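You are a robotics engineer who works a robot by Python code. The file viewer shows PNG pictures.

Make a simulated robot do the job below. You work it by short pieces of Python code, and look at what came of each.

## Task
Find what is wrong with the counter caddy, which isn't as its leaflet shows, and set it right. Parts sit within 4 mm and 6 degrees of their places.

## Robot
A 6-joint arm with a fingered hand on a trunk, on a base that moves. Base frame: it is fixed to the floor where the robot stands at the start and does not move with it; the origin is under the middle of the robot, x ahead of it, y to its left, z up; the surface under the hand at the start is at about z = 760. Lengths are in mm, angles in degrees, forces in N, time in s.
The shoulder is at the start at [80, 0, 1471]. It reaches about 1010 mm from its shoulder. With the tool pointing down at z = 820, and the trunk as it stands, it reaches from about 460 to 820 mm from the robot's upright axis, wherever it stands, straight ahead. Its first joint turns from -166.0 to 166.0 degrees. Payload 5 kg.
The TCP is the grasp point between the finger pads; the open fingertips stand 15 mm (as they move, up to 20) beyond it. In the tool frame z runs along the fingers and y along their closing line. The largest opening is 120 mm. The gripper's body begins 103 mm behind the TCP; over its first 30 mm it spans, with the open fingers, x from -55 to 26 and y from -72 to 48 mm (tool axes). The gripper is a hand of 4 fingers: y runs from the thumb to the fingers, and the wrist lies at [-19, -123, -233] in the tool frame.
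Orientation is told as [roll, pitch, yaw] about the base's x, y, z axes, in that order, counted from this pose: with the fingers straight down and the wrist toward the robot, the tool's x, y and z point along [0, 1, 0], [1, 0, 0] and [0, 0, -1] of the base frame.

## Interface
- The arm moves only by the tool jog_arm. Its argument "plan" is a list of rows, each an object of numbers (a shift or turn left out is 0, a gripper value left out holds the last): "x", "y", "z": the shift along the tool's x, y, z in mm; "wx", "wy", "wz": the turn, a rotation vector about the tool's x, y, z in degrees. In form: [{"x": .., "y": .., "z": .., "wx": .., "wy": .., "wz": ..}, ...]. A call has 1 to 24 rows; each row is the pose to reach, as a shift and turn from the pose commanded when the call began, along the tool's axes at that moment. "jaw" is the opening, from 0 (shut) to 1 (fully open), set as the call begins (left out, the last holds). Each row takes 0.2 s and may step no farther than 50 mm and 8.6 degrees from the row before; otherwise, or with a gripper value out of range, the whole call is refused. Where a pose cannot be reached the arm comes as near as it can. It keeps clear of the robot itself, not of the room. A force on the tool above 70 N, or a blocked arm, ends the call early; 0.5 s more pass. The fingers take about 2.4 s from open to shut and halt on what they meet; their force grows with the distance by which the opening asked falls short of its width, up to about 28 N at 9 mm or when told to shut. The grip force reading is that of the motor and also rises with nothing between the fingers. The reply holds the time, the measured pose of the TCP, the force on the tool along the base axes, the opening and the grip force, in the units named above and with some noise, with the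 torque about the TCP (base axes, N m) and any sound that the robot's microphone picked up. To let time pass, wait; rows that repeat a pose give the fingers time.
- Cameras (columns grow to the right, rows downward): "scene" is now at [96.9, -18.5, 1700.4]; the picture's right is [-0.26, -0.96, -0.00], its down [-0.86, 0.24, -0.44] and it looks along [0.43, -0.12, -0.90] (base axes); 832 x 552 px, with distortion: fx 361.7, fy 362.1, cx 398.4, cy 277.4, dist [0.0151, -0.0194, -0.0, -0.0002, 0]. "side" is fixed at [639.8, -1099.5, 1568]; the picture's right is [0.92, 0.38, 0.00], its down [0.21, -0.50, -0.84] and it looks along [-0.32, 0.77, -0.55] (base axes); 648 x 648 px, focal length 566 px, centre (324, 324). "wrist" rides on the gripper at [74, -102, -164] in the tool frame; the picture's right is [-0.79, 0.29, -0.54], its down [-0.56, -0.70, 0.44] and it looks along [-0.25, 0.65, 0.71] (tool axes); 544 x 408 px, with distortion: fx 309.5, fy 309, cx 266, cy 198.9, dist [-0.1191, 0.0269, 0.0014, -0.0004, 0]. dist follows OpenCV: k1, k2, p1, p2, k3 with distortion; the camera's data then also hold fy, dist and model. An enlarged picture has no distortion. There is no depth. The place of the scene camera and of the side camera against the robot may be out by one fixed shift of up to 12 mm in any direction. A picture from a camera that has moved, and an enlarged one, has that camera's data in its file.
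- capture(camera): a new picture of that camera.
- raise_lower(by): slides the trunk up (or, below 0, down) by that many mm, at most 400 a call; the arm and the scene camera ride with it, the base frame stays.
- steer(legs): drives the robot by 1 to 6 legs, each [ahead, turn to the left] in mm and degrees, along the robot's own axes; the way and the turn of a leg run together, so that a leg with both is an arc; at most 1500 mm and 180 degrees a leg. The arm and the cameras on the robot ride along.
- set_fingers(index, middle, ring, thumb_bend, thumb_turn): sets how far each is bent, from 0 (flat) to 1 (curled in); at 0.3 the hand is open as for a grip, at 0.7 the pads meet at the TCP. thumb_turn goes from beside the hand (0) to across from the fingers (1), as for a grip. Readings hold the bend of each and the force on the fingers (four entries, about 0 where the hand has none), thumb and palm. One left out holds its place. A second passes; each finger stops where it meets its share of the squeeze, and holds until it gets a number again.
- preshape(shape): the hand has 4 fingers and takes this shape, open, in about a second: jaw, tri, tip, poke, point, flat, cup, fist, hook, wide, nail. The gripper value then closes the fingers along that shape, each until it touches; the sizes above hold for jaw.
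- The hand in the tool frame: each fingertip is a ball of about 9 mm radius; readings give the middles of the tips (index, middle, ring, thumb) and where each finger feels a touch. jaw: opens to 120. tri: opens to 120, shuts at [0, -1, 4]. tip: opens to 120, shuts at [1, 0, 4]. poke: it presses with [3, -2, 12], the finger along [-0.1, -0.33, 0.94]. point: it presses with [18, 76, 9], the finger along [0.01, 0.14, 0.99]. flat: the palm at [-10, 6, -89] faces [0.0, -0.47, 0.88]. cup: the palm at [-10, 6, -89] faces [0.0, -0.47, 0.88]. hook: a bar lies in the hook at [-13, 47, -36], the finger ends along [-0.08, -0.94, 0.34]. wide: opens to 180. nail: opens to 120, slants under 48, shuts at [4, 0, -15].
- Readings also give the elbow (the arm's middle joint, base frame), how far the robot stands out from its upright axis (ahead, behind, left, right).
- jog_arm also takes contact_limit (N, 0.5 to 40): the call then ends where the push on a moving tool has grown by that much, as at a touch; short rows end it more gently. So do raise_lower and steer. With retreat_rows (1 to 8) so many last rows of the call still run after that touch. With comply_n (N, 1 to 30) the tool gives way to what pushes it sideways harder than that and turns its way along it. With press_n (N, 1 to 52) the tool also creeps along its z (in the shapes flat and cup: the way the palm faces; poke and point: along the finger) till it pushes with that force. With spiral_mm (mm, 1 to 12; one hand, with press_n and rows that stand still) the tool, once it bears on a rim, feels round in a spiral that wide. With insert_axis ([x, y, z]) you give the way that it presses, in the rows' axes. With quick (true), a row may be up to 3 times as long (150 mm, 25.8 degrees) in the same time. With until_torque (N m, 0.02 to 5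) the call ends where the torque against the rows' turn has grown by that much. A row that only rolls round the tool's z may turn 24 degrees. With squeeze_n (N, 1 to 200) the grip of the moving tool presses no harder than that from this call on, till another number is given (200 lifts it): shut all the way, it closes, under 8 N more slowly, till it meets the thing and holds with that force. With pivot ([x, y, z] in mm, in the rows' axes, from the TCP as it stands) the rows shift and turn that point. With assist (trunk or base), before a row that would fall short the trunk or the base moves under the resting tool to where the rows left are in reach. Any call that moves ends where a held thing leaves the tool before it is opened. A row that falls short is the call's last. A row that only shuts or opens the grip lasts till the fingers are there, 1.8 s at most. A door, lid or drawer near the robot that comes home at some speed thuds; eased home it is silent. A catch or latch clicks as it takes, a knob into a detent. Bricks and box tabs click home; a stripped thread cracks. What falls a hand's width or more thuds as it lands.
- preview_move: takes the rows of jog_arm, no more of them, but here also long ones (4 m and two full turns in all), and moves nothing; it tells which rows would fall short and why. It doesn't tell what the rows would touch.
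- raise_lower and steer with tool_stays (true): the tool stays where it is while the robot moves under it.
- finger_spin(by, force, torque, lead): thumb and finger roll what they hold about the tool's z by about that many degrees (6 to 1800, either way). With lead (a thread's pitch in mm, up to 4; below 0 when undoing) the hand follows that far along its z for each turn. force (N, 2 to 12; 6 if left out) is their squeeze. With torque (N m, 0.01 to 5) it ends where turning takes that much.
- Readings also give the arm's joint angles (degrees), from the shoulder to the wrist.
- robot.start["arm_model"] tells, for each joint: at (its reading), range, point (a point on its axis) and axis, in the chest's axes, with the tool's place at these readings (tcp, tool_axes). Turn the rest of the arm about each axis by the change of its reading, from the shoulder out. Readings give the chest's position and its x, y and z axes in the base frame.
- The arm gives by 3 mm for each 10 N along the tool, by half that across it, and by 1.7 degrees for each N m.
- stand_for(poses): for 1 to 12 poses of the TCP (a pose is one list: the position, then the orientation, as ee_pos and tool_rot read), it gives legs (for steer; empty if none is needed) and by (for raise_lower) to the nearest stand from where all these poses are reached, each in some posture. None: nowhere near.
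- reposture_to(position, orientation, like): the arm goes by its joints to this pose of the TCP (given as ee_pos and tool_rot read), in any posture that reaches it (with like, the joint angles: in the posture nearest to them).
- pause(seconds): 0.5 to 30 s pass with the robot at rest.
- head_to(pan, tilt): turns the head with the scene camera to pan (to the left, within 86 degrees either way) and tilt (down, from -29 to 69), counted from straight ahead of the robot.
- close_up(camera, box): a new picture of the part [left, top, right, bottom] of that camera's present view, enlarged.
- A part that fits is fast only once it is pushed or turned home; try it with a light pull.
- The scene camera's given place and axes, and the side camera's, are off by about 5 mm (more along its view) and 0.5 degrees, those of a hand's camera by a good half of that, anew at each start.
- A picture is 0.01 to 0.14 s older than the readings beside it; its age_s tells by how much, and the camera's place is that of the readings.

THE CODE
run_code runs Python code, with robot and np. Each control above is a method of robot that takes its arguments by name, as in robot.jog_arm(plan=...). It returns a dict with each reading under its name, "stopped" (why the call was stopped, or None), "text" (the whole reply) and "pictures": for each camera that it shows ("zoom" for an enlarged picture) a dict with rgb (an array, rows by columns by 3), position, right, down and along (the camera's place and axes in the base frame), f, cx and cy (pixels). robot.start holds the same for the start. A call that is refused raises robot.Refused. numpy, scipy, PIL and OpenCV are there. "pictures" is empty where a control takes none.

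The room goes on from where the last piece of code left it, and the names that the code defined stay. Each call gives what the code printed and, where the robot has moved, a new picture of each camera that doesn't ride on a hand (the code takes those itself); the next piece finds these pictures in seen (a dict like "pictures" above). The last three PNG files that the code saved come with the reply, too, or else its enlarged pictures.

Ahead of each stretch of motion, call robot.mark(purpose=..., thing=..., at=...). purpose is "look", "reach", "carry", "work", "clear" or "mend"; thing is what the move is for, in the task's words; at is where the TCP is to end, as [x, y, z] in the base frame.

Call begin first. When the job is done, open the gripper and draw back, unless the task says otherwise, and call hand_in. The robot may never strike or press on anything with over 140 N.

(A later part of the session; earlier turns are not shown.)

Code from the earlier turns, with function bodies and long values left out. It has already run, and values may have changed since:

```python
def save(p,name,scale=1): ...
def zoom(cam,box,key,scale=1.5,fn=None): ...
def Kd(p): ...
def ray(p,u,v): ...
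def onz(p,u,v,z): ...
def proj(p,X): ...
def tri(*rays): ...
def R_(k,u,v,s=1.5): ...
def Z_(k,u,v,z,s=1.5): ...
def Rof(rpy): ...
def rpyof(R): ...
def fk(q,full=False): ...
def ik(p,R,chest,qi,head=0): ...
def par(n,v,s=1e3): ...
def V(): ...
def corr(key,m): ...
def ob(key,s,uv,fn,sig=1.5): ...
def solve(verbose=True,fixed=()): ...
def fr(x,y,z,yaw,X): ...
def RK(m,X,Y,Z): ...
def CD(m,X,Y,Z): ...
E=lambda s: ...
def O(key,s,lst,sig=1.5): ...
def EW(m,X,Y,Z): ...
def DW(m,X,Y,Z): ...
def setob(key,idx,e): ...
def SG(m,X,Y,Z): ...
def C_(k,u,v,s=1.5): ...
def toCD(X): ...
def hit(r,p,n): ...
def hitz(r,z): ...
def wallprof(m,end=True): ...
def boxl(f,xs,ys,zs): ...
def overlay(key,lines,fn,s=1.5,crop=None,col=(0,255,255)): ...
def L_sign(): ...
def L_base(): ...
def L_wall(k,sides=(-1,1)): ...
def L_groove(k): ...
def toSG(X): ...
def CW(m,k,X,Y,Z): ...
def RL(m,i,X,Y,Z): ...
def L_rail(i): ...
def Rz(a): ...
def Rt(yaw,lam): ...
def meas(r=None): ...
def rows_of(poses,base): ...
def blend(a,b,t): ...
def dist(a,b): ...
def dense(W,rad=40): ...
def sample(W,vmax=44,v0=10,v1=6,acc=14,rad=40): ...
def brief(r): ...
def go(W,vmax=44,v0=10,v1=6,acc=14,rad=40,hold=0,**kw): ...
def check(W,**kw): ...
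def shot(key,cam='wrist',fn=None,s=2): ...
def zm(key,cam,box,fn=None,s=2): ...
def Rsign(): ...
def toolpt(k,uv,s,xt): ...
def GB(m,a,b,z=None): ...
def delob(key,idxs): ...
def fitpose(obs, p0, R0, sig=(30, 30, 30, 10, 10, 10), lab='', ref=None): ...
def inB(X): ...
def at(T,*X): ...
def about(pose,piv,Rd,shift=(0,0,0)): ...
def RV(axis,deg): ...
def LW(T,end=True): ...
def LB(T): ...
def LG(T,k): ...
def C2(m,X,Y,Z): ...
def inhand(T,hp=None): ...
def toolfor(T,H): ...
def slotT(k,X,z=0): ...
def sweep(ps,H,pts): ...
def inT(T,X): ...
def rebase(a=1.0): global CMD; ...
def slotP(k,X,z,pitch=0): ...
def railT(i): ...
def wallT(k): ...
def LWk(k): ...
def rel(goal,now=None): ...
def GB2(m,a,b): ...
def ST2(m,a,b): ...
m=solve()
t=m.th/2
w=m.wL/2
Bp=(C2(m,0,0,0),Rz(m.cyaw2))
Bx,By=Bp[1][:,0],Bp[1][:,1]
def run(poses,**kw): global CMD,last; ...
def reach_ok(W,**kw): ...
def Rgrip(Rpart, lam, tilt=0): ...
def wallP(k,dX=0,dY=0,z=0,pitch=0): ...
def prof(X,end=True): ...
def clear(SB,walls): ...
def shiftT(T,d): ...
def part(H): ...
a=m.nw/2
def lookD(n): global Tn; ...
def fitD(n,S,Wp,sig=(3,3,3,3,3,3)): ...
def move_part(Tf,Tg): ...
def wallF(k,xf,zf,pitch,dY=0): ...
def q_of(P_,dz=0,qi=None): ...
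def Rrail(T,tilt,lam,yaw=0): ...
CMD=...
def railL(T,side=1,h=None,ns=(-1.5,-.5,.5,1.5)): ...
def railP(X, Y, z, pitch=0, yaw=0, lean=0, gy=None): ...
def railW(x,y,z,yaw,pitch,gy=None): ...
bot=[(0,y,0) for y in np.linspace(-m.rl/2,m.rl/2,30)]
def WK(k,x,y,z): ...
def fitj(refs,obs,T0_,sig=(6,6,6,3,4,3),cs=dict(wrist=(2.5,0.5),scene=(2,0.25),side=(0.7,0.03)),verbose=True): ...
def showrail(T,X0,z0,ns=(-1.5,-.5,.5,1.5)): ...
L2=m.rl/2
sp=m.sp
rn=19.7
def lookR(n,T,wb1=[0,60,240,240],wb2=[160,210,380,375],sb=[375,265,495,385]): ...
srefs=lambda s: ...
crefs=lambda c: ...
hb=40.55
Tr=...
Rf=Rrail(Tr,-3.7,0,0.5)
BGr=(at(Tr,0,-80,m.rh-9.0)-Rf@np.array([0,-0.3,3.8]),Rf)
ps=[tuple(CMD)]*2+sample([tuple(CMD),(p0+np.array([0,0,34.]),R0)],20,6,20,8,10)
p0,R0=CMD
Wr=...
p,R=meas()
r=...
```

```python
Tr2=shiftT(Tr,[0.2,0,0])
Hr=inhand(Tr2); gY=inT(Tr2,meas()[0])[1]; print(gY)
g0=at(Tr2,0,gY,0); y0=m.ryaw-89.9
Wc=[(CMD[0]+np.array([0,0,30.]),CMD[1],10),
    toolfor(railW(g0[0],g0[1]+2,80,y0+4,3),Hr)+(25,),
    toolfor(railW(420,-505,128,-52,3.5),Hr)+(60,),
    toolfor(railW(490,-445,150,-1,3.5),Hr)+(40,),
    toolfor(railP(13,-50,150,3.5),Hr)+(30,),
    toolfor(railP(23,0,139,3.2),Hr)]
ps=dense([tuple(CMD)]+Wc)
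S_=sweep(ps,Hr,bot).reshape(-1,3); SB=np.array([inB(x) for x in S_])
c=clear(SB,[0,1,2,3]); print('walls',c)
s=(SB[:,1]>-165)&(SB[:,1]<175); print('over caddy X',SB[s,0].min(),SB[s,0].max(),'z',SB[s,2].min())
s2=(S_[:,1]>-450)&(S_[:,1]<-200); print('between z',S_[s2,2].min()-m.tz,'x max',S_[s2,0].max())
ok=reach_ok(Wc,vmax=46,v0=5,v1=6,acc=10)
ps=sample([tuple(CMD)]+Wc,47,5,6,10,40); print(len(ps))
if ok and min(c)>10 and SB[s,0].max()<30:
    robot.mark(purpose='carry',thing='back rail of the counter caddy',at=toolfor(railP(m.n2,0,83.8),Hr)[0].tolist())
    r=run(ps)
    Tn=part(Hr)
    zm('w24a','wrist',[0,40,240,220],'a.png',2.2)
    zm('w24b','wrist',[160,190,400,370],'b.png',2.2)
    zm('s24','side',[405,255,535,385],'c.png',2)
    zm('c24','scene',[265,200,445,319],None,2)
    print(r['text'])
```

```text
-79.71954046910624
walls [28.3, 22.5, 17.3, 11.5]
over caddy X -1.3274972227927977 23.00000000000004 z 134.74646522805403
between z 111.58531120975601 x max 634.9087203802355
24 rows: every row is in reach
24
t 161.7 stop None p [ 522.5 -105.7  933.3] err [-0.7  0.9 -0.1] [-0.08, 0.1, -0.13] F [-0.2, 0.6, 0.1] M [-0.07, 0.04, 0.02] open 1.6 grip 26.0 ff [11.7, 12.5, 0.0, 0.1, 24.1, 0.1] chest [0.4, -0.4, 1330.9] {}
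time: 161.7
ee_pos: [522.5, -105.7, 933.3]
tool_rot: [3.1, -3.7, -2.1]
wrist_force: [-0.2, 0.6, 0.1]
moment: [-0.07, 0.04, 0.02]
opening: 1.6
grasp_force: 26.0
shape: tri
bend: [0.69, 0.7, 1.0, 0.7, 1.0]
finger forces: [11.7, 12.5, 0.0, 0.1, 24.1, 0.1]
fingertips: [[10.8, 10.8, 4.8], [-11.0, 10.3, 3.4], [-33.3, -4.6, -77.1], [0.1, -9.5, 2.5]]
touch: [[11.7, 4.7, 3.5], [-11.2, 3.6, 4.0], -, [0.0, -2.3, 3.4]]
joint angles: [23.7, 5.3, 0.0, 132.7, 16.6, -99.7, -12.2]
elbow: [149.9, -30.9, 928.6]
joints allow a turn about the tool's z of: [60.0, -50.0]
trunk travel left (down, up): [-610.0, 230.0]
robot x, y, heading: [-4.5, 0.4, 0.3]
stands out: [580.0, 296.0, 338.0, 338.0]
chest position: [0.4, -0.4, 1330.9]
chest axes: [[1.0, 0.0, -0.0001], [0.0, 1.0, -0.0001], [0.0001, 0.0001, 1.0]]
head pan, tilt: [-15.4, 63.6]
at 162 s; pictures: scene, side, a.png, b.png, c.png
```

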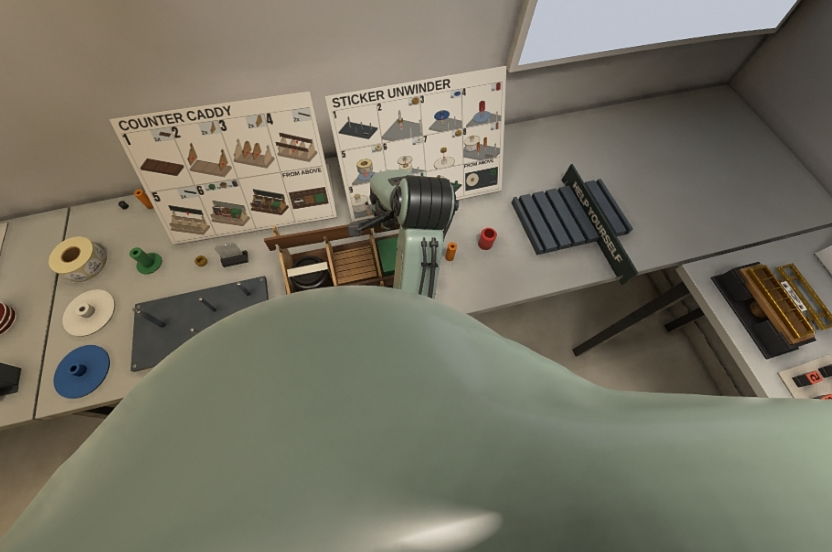

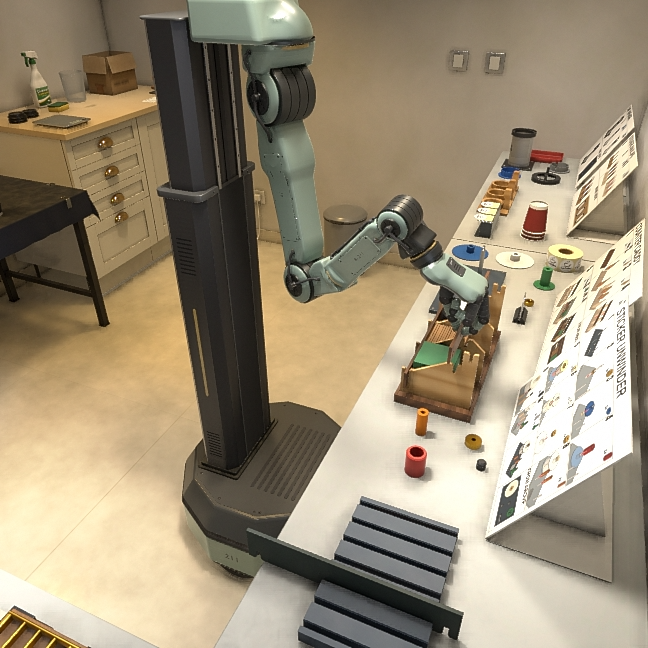

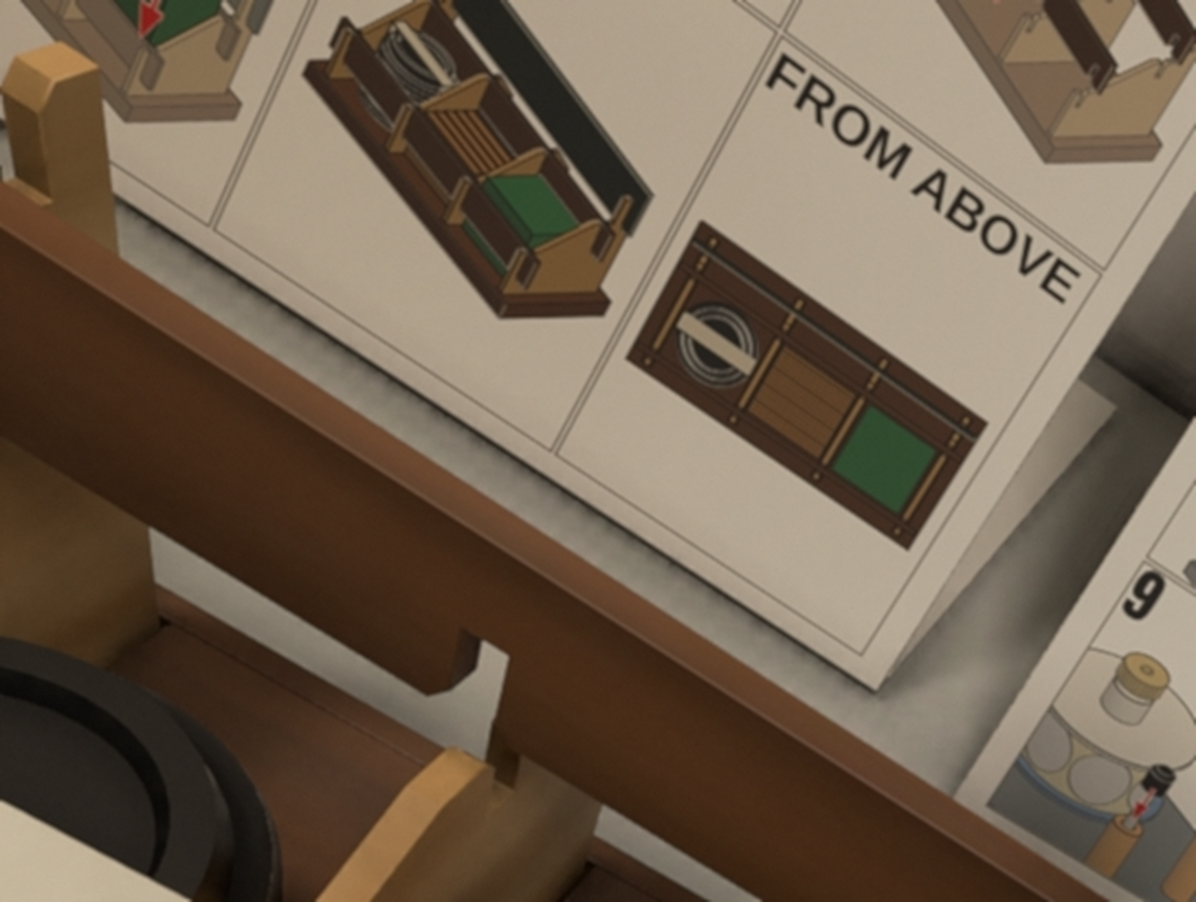

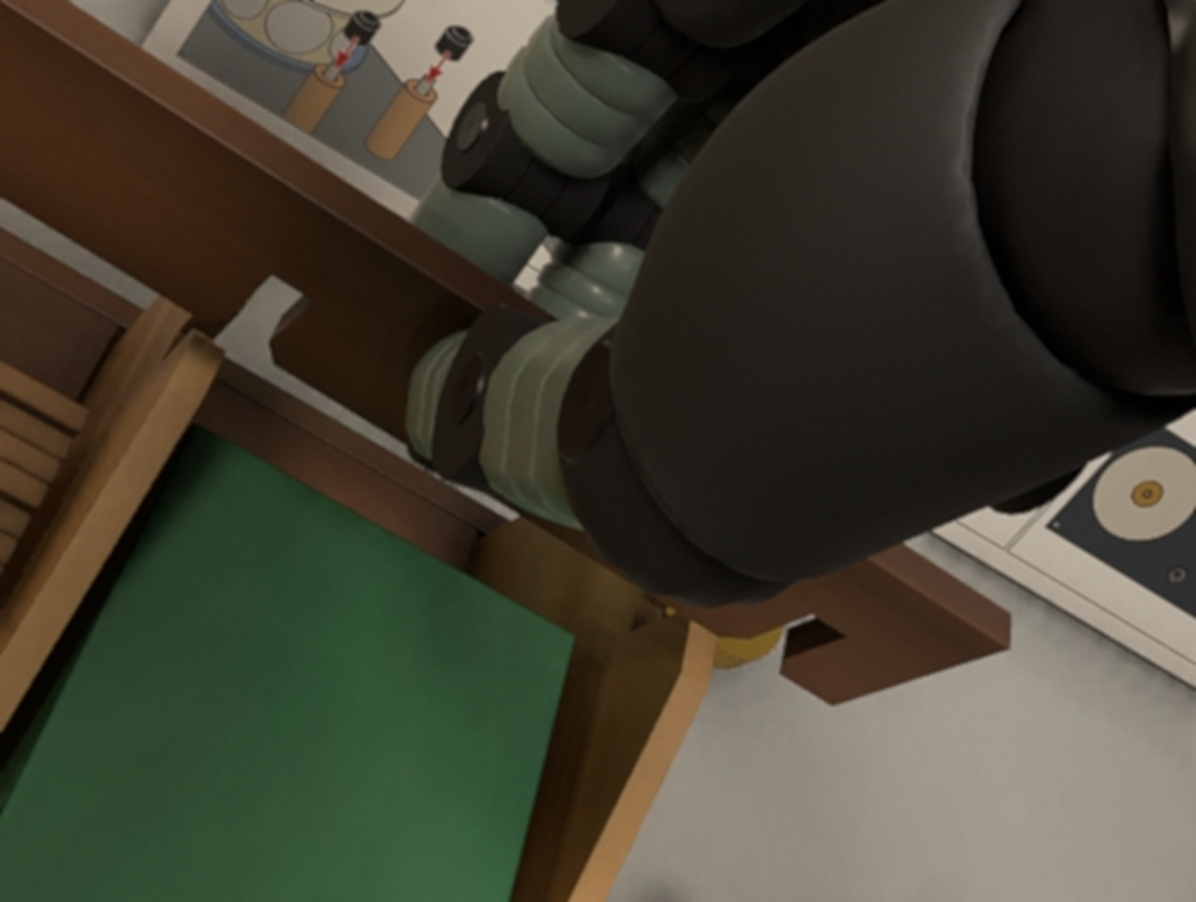

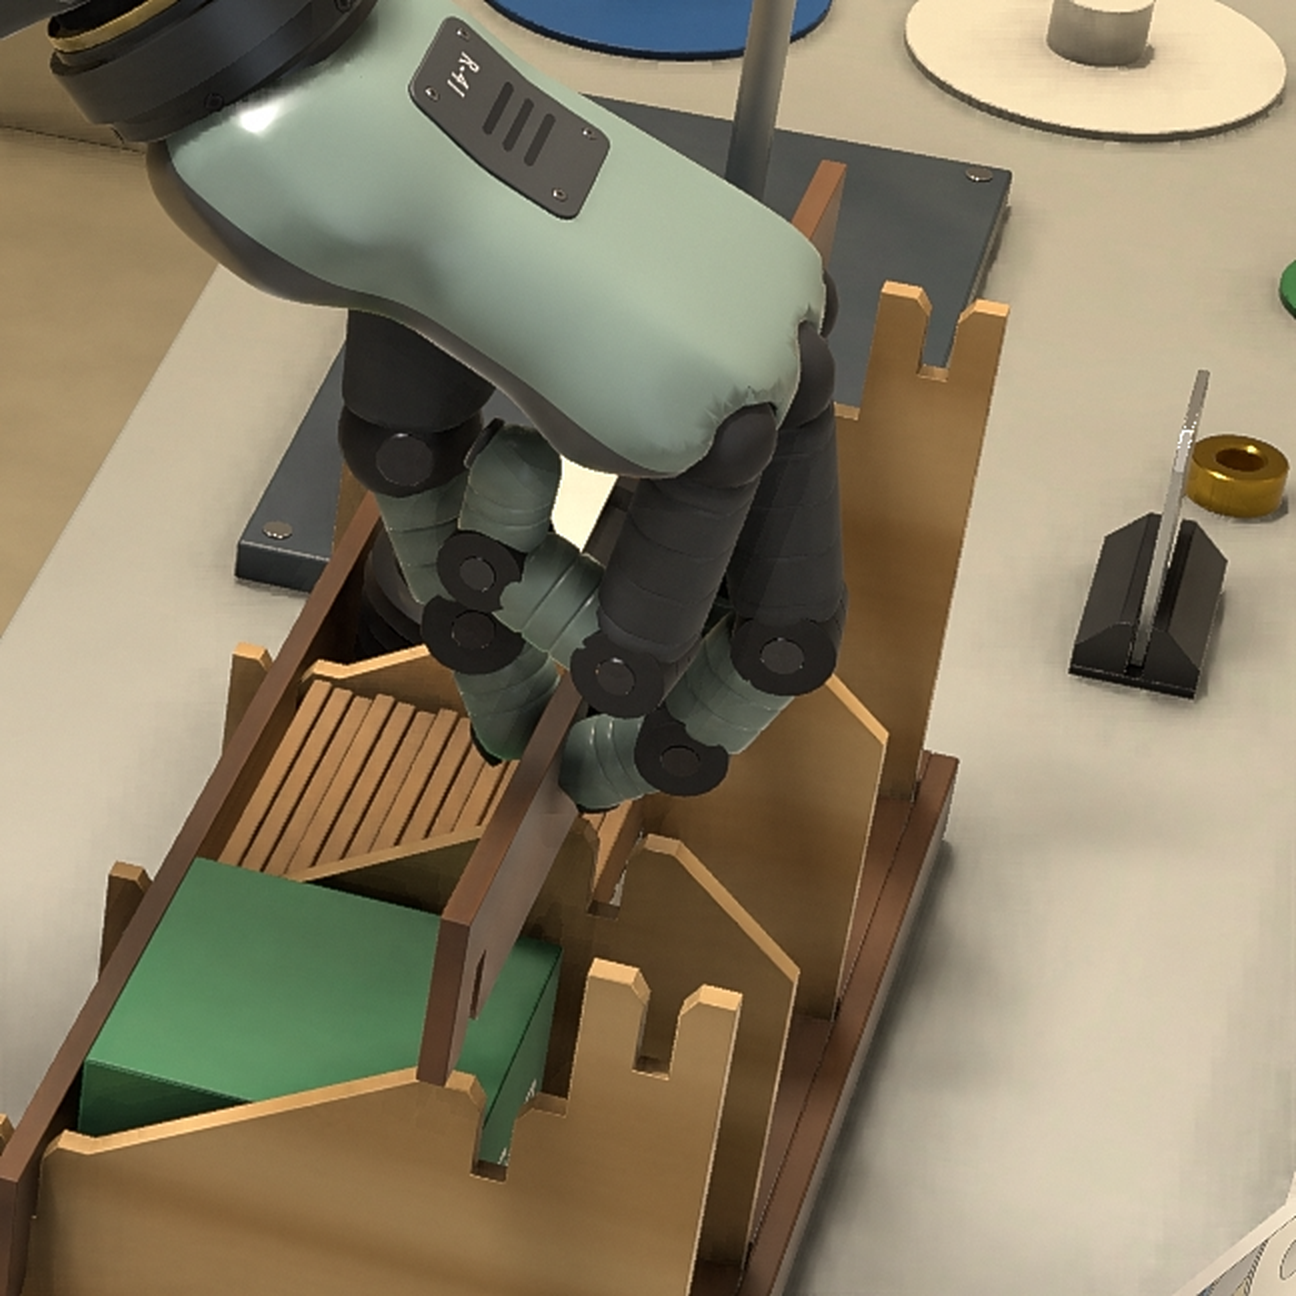

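```python
zm('c24z','scene',[255,215,375,295],'a.png',2)
zm('w24c','wrist',[0,170,300,395],'b.png',2.2)
```

```text
at 162 s; pictures: a.png, b.png
```

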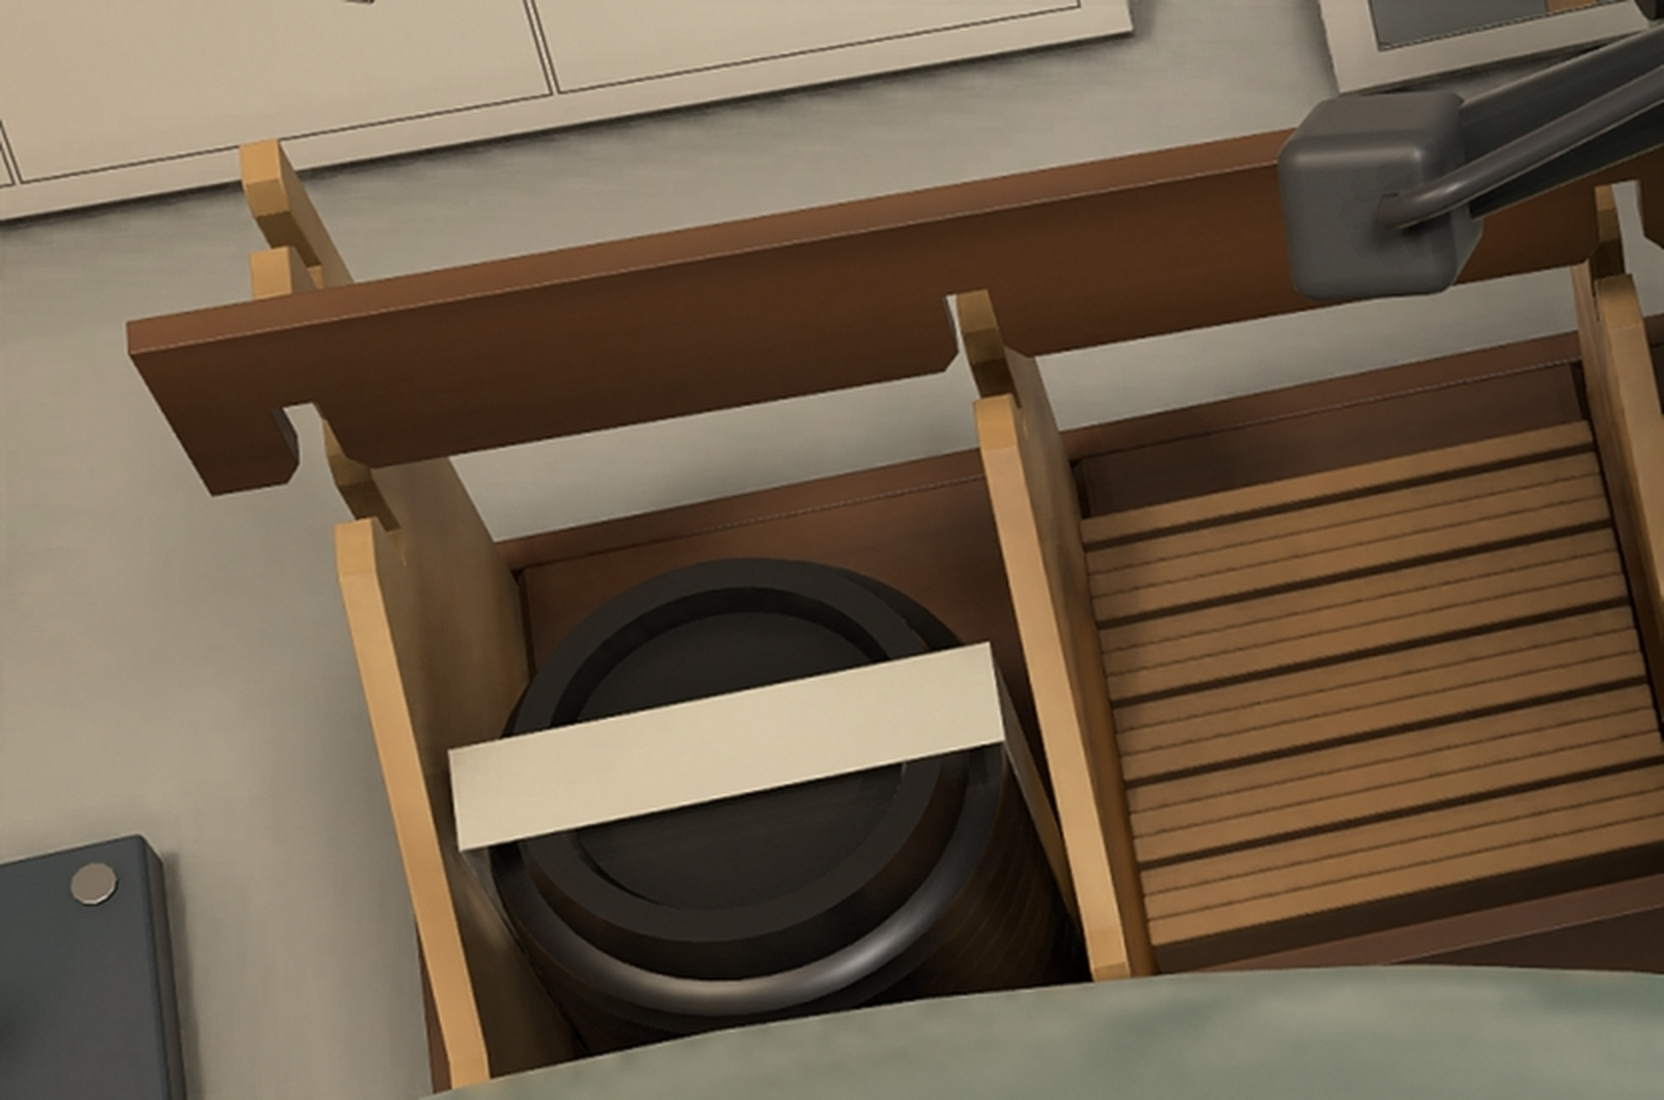

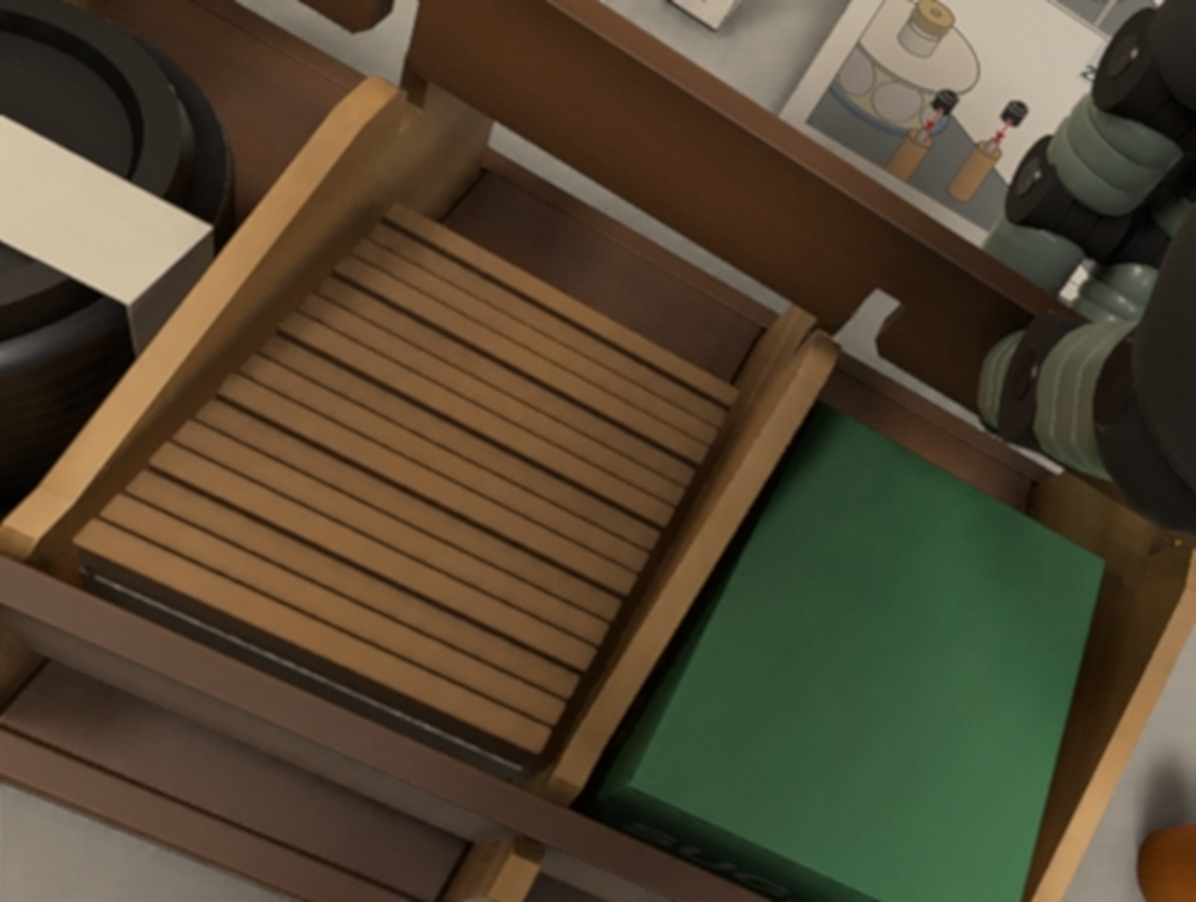

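```python
n2f=m.h2-m.nd; n3f=m.h3-m.nd
BX=lambda x,y: at(Bp,-14.4+x*hb,-99.3+y*hb,96.6)
srefs2=lambda s:[(s,(588,972),WK(3,m.xt,-t,m.h3)),(s,(739,1010),WK(3,w,-t,m.h3)),(s,(634,1071),WK(3,m.n3-a,-t,n3f)),(s,(668,1078),WK(3,m.n3+a,-t,n3f)),(s,(471,1174),WK(3,m.n2-a,-t,n2f)),(s,(504,1181),WK(3,m.n2+a,-t,n2f)),
 (s,(586,912),WK(2,m.n2-a,-t,n2f)),(s,(617,918),WK(2,m.n2+a,-t,n2f)),(s,(794,981),WK(2,w,-t,m.hb)),(s,(883,745),WK(1,w,-t,m.hb)),(s,(881,293),WK(0,m.xt,-t,m.h3)),(s,(1005,317),WK(0,w,-t,m.h3)),(s,(917,376),WK(0,m.n3-a,-t,n3f)),(s,(945,381),WK(0,m.n3+a,-t,n3f))]
crefs2=lambda c:[(c,(240,146),WK(0,w,t,m.h3)),(c,(278,139),WK(0,w,-t,m.h3)),(c,(338,576),WK(0,m.xe,t,m.h2)),(c,(377,570),WK(0,m.xe,-t,m.h2)),(c,(981,450),WK(1,m.xe,t,m.h2)),(c,(1017,445),WK(1,m.xe,-t,m.h2)),
 (c,(1087,933),WK(1,m.xs,t,m.h1),3),(c,(1121,927),WK(1,m.xs,-t,m.h1),3),(c,(1607,330),WK(2,m.xe,t,m.h2)),(c,(1642,325),WK(2,m.xe,-t,m.h2))]
refs=srefs2('s24')+crefs2('c24z')+[('w24a',(59,41),WK(0,w,t,m.h3),4),('w24a',(99,66),WK(0,w,-t,m.h3),4),('w24b',(574,635),BX(1,-1),4),('w24b',(194,426),BX(1,1),4),('w24c',(630,785),BX(-1,1),4),('w24b',(159,296),WK(2,m.xt,t,m.h2),4),('w24b',(192,317),WK(2,m.xt,-t,m.h2),4)]
obs=[('c24z',(130,354),(-t,L2,m.rh)),('c24z',(127,322),(t,L2,m.rh)),('c24z',(212,495),(-t,L2,0)),('c24z',(270,410),(-t,1.5*sp+a,rn)),('c24z',(315,403),(-t,1.5*sp-a,rn)),('c24z',(944,297),(-t,.5*sp+a,rn)),('c24z',(988,290),(-t,.5*sp-a,rn)),('c24z',(1595,187),(-t,-.5*sp+a,rn)),('c24z',(1638,180),(-t,-.5*sp-a,rn)),
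('s24',(441,919),(-t,-L2,m.rh)),('s24',(469,925),(t,-L2,m.rh)),('s24',(416,1078),(-t,-L2,0)),('s24',(445,1084),(t,-L2,0)),('s24',(822,161),(-t,L2,m.rh)),('s24',(846,164),(t,L2,m.rh)),
('w24a',(463,627),(-t,.5*sp+a,rn)),('w24a',(510,656),(-t,.5*sp-a,rn)),('w24b',(271,275),(-t,-.5*sp+a,rn)),('w24b',(309,298),(-t,-.5*sp-a,rn)),('w24b',(814,616),(-t,-1.5*sp+a,rn)),('w24b',(846,636),(-t,-1.5*sp-a,rn)),
('w24b',(1009,648),(-t,-L2,m.rh)),('w24b',(1011,614),(t,-L2,m.rh)),('w24b',(833,705),(-t,-L2,0))]
Tf=fitj(refs,obs,Tn)
showrail(Tn,m.n2,83.8); showrail(Tf,m.n2,83.8)
```

```text
ref res [1.2, 1.5, 1.1, 0.4, 0.9, 1.0, 0.3, 0.8, 1.6, 0.8, 0.8, 0.3, 0.9, 0.2, 0.3, 0.4, 0.8, 0.8, 1.1, 0.3, 0.8, 0.6, 0.1, 0.9, 0.6, 0.6, 1.3, 0.4, 1.3, 24.9, 24.5]
obs res [0.5, 0.3, 0.2, 0.6, 1.3, 0.9, 0.5, 0.4, 0.8, 1.4, 0.7, 0.3, 1.1, 0.7, 0.8, 0.4, 0.8, 0.2, 1.2, 0.9, 0.4, 0.4, 0.5, 0.5]
sd [0.2, 0.15, 0.2, 0.06, 0.33, 0.05]
lean 0.10 pitch 3.11 yaw -0.14
 k=3 notch mouth [-11.    0.9  51.3] ceiling [-10.9  -0.2  51.3]
 k=2 notch mouth [-10.7   0.7  56.7] ceiling [-10.7  -0.3  56.7]
 k=1 notch mouth [-10.5   0.6  62.1] ceiling [-10.4  -0.5  62.1]
 k=0 notch mouth [-10.2   0.4  67.5] ceiling [-10.2  -0.6  67.5]
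lean 0.68 pitch 0.82 yaw -1.07
 k=3 notch mouth [-11.1  -1.7  52. ] ceiling [-10.8  -2.   52. ]
 k=2 notch mouth [-9.2 -1.8 53.5] ceiling [-9.  -2.1 53.5]
 k=1 notch mouth [-7.3 -1.8 54.9] ceiling [-7.1 -2.1 54.9]
 k=0 notch mouth [-5.4 -1.8 56.3] ceiling [-5.2 -2.1 56.3]
at 162 s; pictures: none, as the robot has not moved
```

```python
Tf=fitj(refs[:-2],obs,Tn)
showrail(Tf,m.n2,83.8)
Z2=83.8
g1=move_part(Tf,railP(m.n2,0.2,Z2+44,1.3)); Tn=railP(m.n2,0.2,Z2+24,1.2); g2=move_part(Tf,Tn)
assert reach_ok([g1,g2,move_part(Tf,railP(m.n2,0,Z2,0))])
r=go([g1+(4,),g2],vmax=10,v0=6,v1=3,acc=3,contact_limit=3)
def lookB(n):
    zm('c%dz'%n,'scene',[255,215,375,295],'a.png',2)
    zm('w%db'%n,'wrist',[160,190,400,370],'b.png',2.2)
    zm('s%d'%n,'side',[405,255,535,385],'c.png',2)
lookB(25)
print(r['fingertips'])
```

```text
ref res [1.2, 1.4, 1.1, 0.4, 1.0, 1.0, 0.3, 0.8, 1.6, 0.8, 0.8, 0.3, 0.9, 0.2, 0.3, 0.3, 0.8, 0.7, 1.0, 0.2, 0.8, 0.6, 0.2, 1.0, 0.4, 0.1, 0.9, 0.8, 0.5]
obs res [0.5, 0.2, 0.1, 0.5, 1.2, 0.9, 0.5, 0.4, 0.7, 1.2, 0.5, 0.1, 1.3, 0.6, 0.8, 0.3, 0.7, 0.2, 1.1, 0.9, 0.5, 0.4, 0.3, 0.2]
sd [0.2, 0.15, 0.2, 0.06, 0.33, 0.05]
lean 0.70 pitch 0.83 yaw -1.08
 k=3 notch mouth [-11.1  -1.7  51.9] ceiling [-10.9  -2.   51.9]
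 k=2 notch mouth [-9.2 -1.7 53.3] ceiling [-9.  -2.  53.3]
 k=1 notch mouth [-7.3 -1.7 54.8] ceiling [-7.1 -2.  54.8]
 k=0 notch mouth [-5.5 -1.7 56.2] ceiling [-5.2 -2.  56.2]
4 rows: every row is in reach
t 163.4 stop None p [ 532.9 -105.5  904.3] err [ 0.2 -0.2 -0.2] [0.07, 0.3, -0.07] F [0.3, -0.4, -0.3] M [-0.04, 0.01, 0.01] open 1.6 grip 25.8 ff [11.7, 12.3, 0.1, 0.1, 24.0, 0.1] chest [0.4, -0.6, 1330.9] {}
[[10.8, 10.8, 4.8], [-11.0, 10.3, 3.4], [-33.3, -4.6, -77.1], [0.1, -9.5, 2.5]]
at 163 s; pictures: scene, side, a.png, b.png, c.png
```

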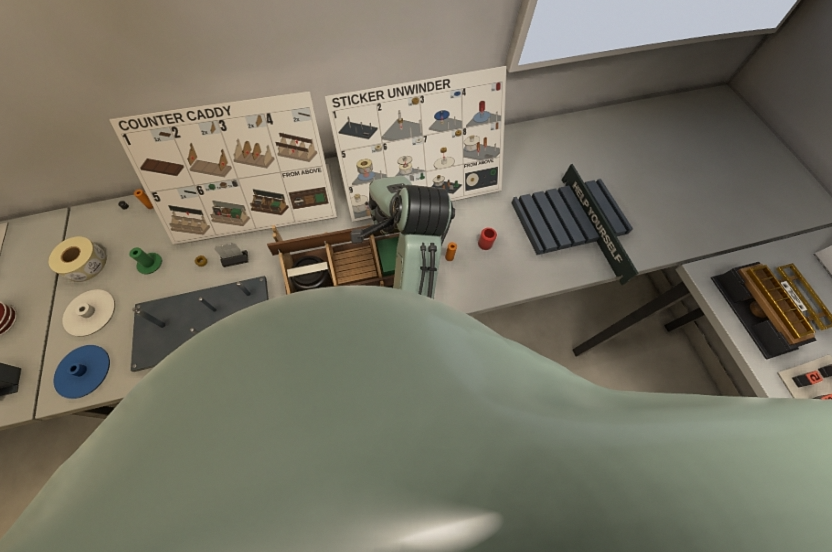

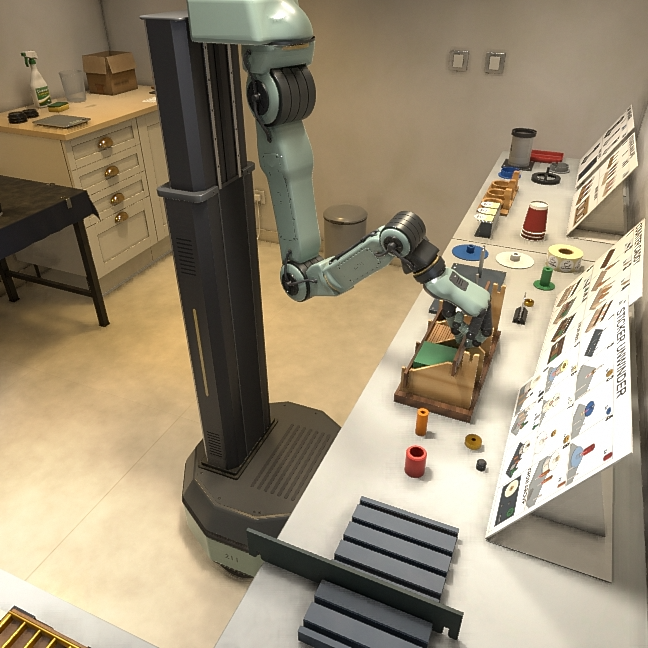

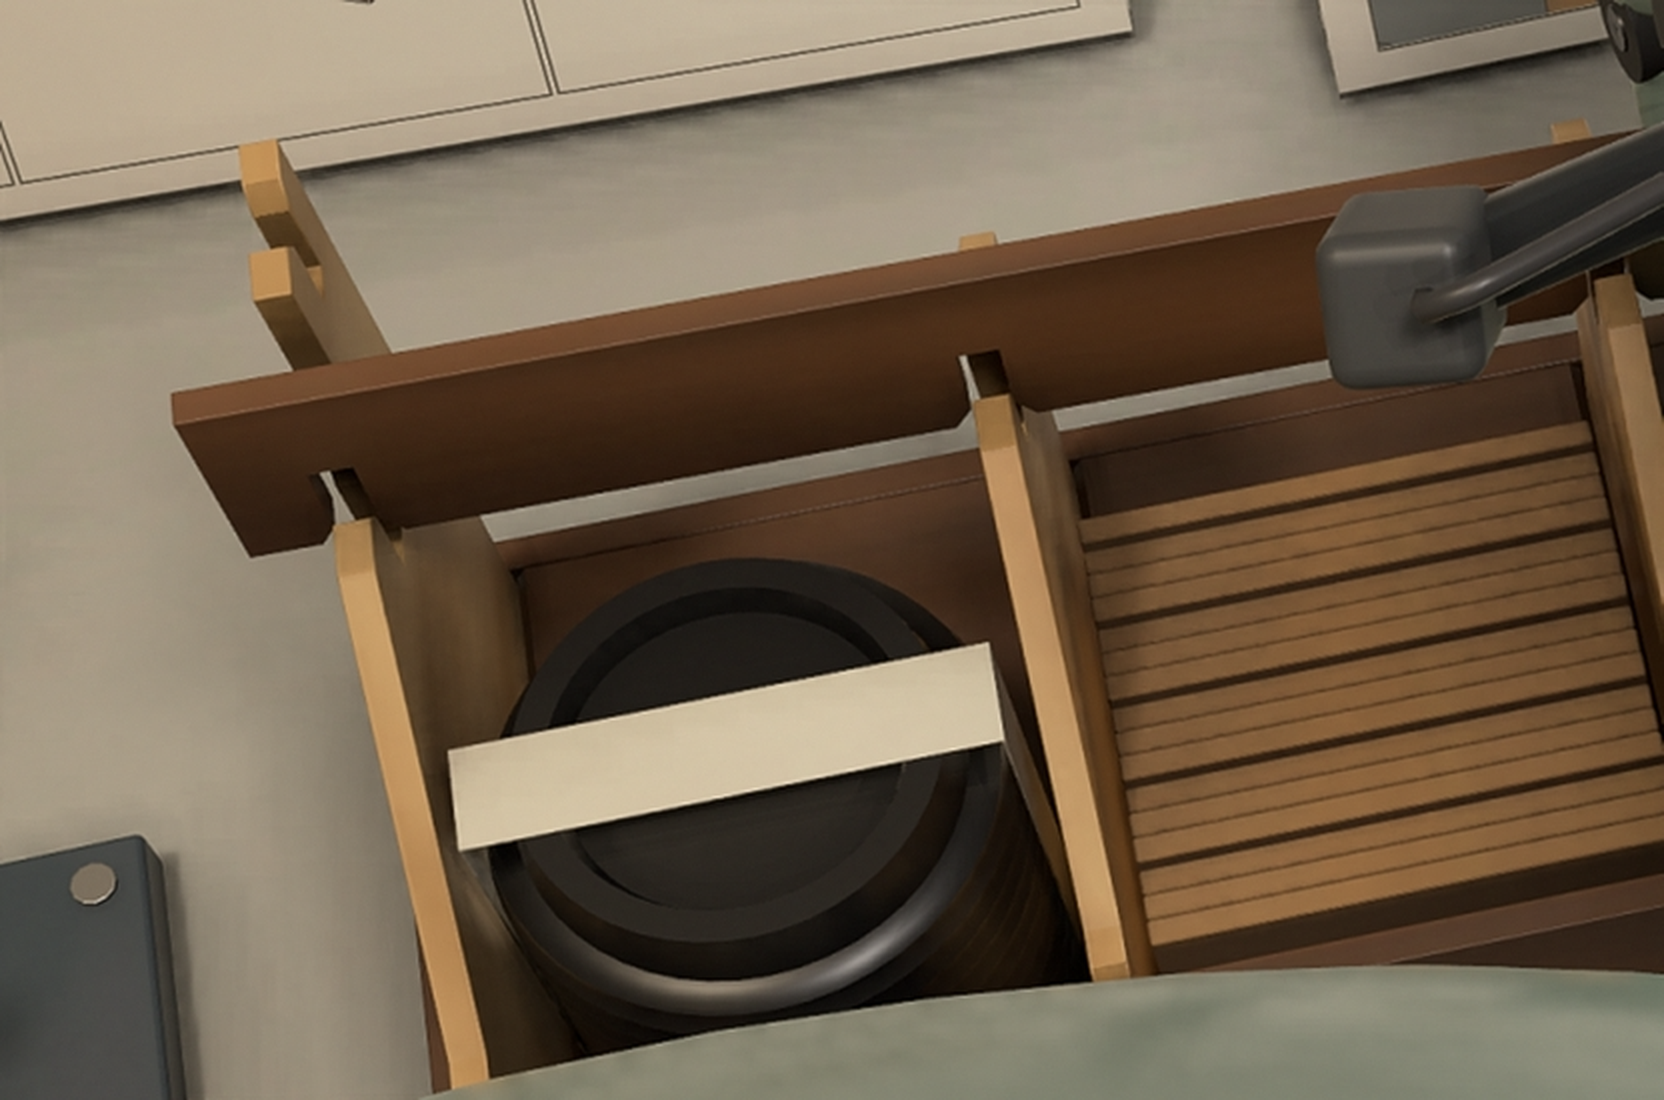

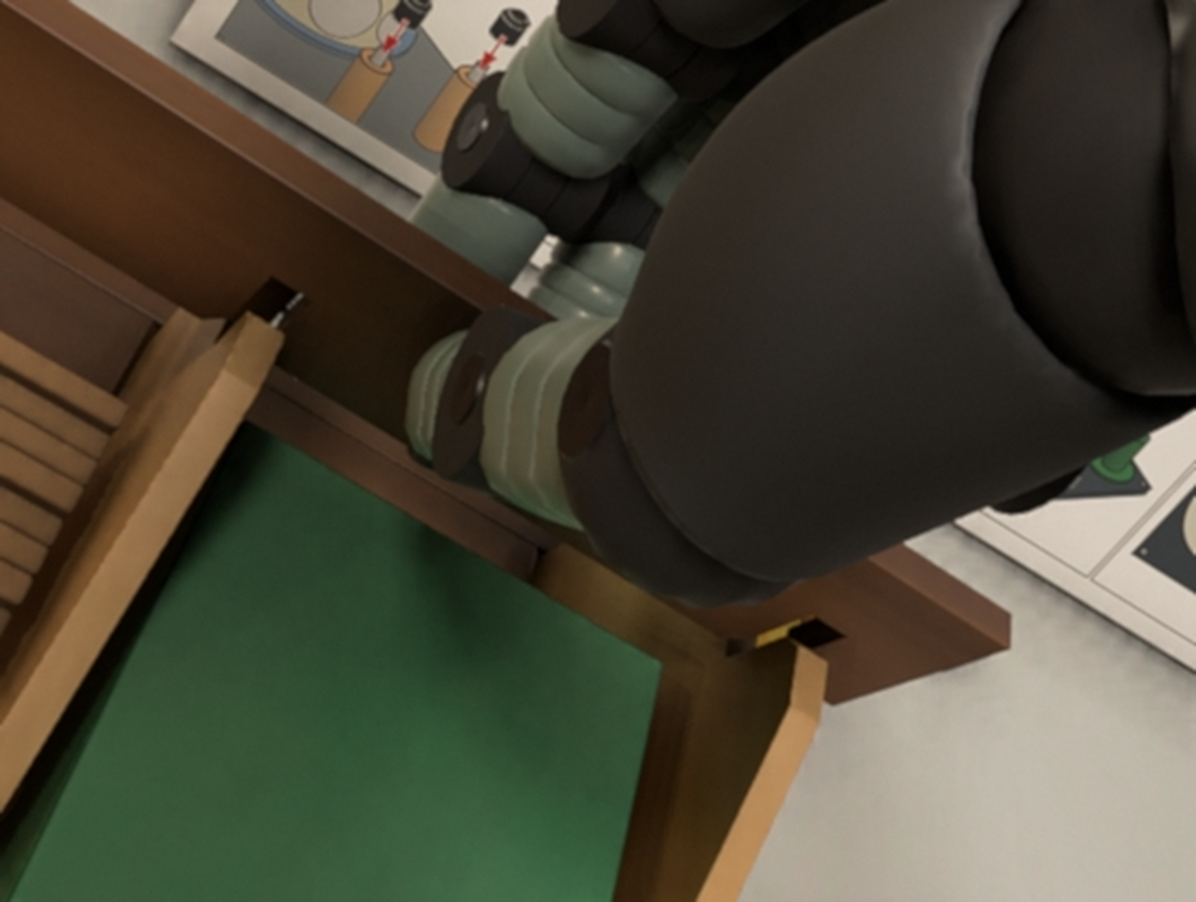

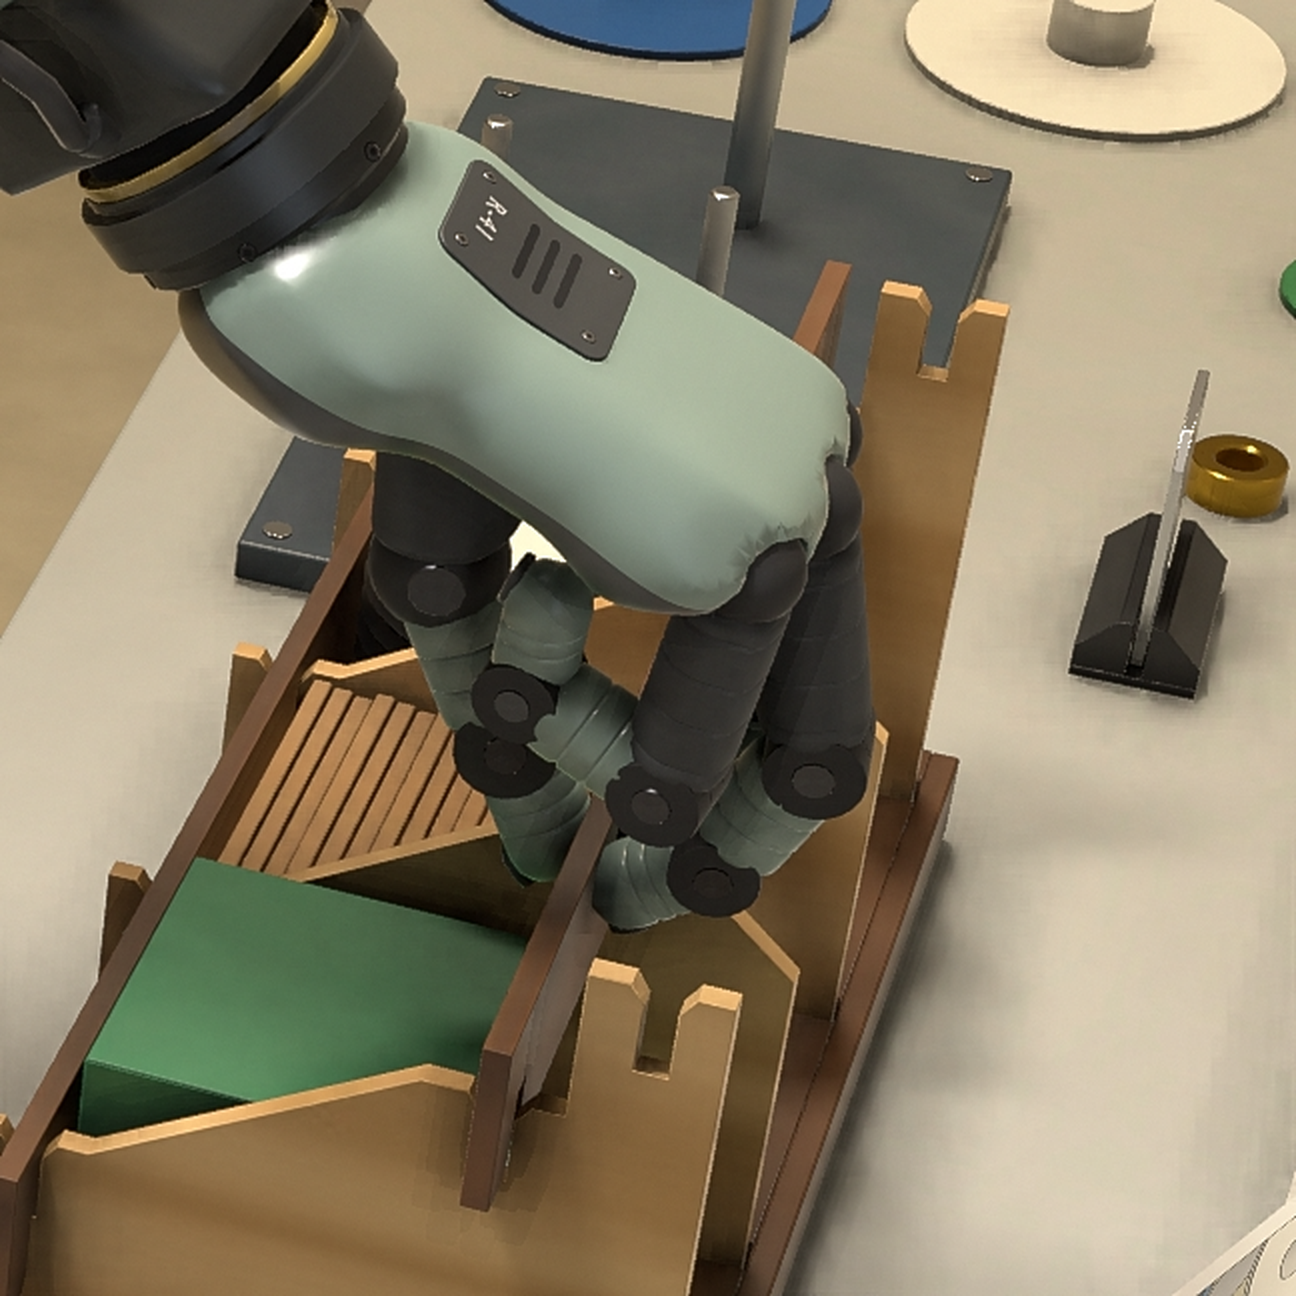

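```python
refs=srefs2('s25')+crefs2('c25z')+[('w25b',(663,663),BX(1,-1),4),('w25b',(245,419),BX(1,1),4),('w25b',(222,366),WK(2,m.xe,t,m.h2),4),('w25b',(259,389),WK(2,m.xe,-t,m.h2),4),('w25b',(790,703),WK(3,m.xe,t,m.h2),4),('w25b',(820,722),WK(3,m.xe,-t,m.h2),4),('w25b',(726,658),WK(3,m.n2-a,t,n2f),4)]
obs=[('c25z',(174,425),(-t,L2,m.rh)),('c25z',(171,394),(t,L2,m.rh)),('c25z',(252,558),(-t,L2,0)),('c25z',(308,475),(-t,1.5*sp+a,rn)),('c25z',(352,468),(-t,1.5*sp-a,rn)),('c25z',(957,356),(-t,.5*sp+a,rn)),('c25z',(1000,350),(-t,.5*sp-a,rn)),
('s25',(484,1048),(-t,-L2,m.rh)),('s25',(512,1054),(t,-L2,m.rh)),('s25',(460,1204),(-t,-L2,0)),('s25',(488,1211),(t,-L2,0)),('s25',(828,261),(-t,L2,m.rh)),('s25',(851,265),(t,L2,m.rh)),
('w25b',(272,275),(-t,-.5*sp+a,rn)),('w25b',(309,298),(-t,-.5*sp-a,rn)),('w25b',(814,616),(-t,-1.5*sp+a,rn)),('w25b',(846,636),(-t,-1.5*sp-a,rn)),
('w25b',(1009,648),(-t,-L2,m.rh)),('w25b',(1011,614),(t,-L2,m.rh)),('w25b',(833,705),(-t,-L2,0))]
Tf=fitj(refs,obs,Tn)
showrail(Tf,m.n2,83.8)
```

```text
ref res [1.2, 1.4, 1.2, 0.5, 1.0, 1.1, 0.3, 0.8, 1.5, 0.7, 0.8, 0.3, 0.9, 0.2, 0.3, 0.2, 0.8, 0.7, 1.0, 0.1, 0.7, 0.5, 0.4, 1.0, 1.0, 1.1, 0.2, 0.8, 0.3, 0.2, 0.3]
obs res [0.1, 0.2, 0.8, 0.5, 1.0, 0.8, 0.3, 0.3, 0.6, 0.4, 0.3, 0.6, 0.4, 0.6, 0.7, 0.9, 0.5, 0.4, 0.1, 0.2]
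sd [0.2, 0.15, 0.19, 0.06, 0.33, 0.05]
lean 0.39 pitch 1.19 yaw 0.02
 k=3 notch mouth [ 0.2  0.6 22.9] ceiling [ 0.3  0.2 22.9]
 k=2 notch mouth [ 0.1  0.6 25. ] ceiling [ 0.3  0.2 25. ]
 k=1 notch mouth [ 0.1  0.6 27. ] ceiling [ 0.2  0.2 27. ]
 k=0 notch mouth [ 0.1  0.5 29.1] ceiling [ 0.2  0.1 29.1]
at 163 s; pictures: none, as the robot has not moved
```

```python
g1=move_part(Tf,railP(m.n2,0.2,Z2+12,0.8,0)); g2=move_part(Tf,railP(m.n2,0.2,Z2,0.1,0))
r=go([g1+(3,),g2],vmax=3.2,v0=3,v1=1.5,acc=1,contact_limit=4.5)
Tn=railP(m.n2,0,Z2,0)
lookB(26)
overlay('s26',railL(Tn,1),'c.png',2)
print(r['text'])
```

```text
t 165.7 stop None p [ 532.3 -103.7  878.6] err [-0.   1.3 -1.5] [0.16, -0.14, -0.03] F [-0.1, -0.8, -0.7] M [-0.04, 0.01, -0.03] open 1.7 grip 26.1 ff [11.9, 12.1, 0.0, 0.0, 23.9, 0.1] chest [0.3, -0.6, 1330.9] {}
time: 165.7
ee_pos: [532.3, -103.7, 878.6]
tool_rot: [2.6, -5.0, -0.9]
wrist_force: [-0.1, -0.8, -0.7]
moment: [-0.04, 0.01, -0.03]
opening: 1.7
grasp_force: 26.1
shape: tri
bend: [0.7, 0.7, 1.0, 0.7, 1.0]
finger forces: [11.9, 12.1, 0.0, 0.0, 23.9, 0.1]
fingertips: [[10.8, 10.8, 4.8], [-11.0, 10.3, 3.4], [-33.3, -4.6, -77.1], [0.1, -9.5, 2.5]]
touch: [[11.0, 4.6, 4.2], [-11.2, 4.4, 3.7], -, [-0.1, -2.1, 4.5]]
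joint angles: [23.1, 0.5, 0.0, 126.9, 16.6, -88.3, -16.0]
elbow: [121.1, -16.9, 923.9]
joints allow a turn about the tool's z of: [80.0, -60.0]
trunk travel left (down, up): [-610.0, 230.0]
robot x, y, heading: [-4.5, 0.4, 0.3]
stands out: [588.0, 296.0, 338.0, 338.0]
chest position: [0.3, -0.6, 1330.9]
chest axes: [[1.0, 0.0, 0.0], [0.0, 1.0, 0.0001], [0.0, -0.0001, 1.0]]
head pan, tilt: [-15.4, 63.6]
at 166 s; pictures: scene, side, a.png, b.png, c.png
```

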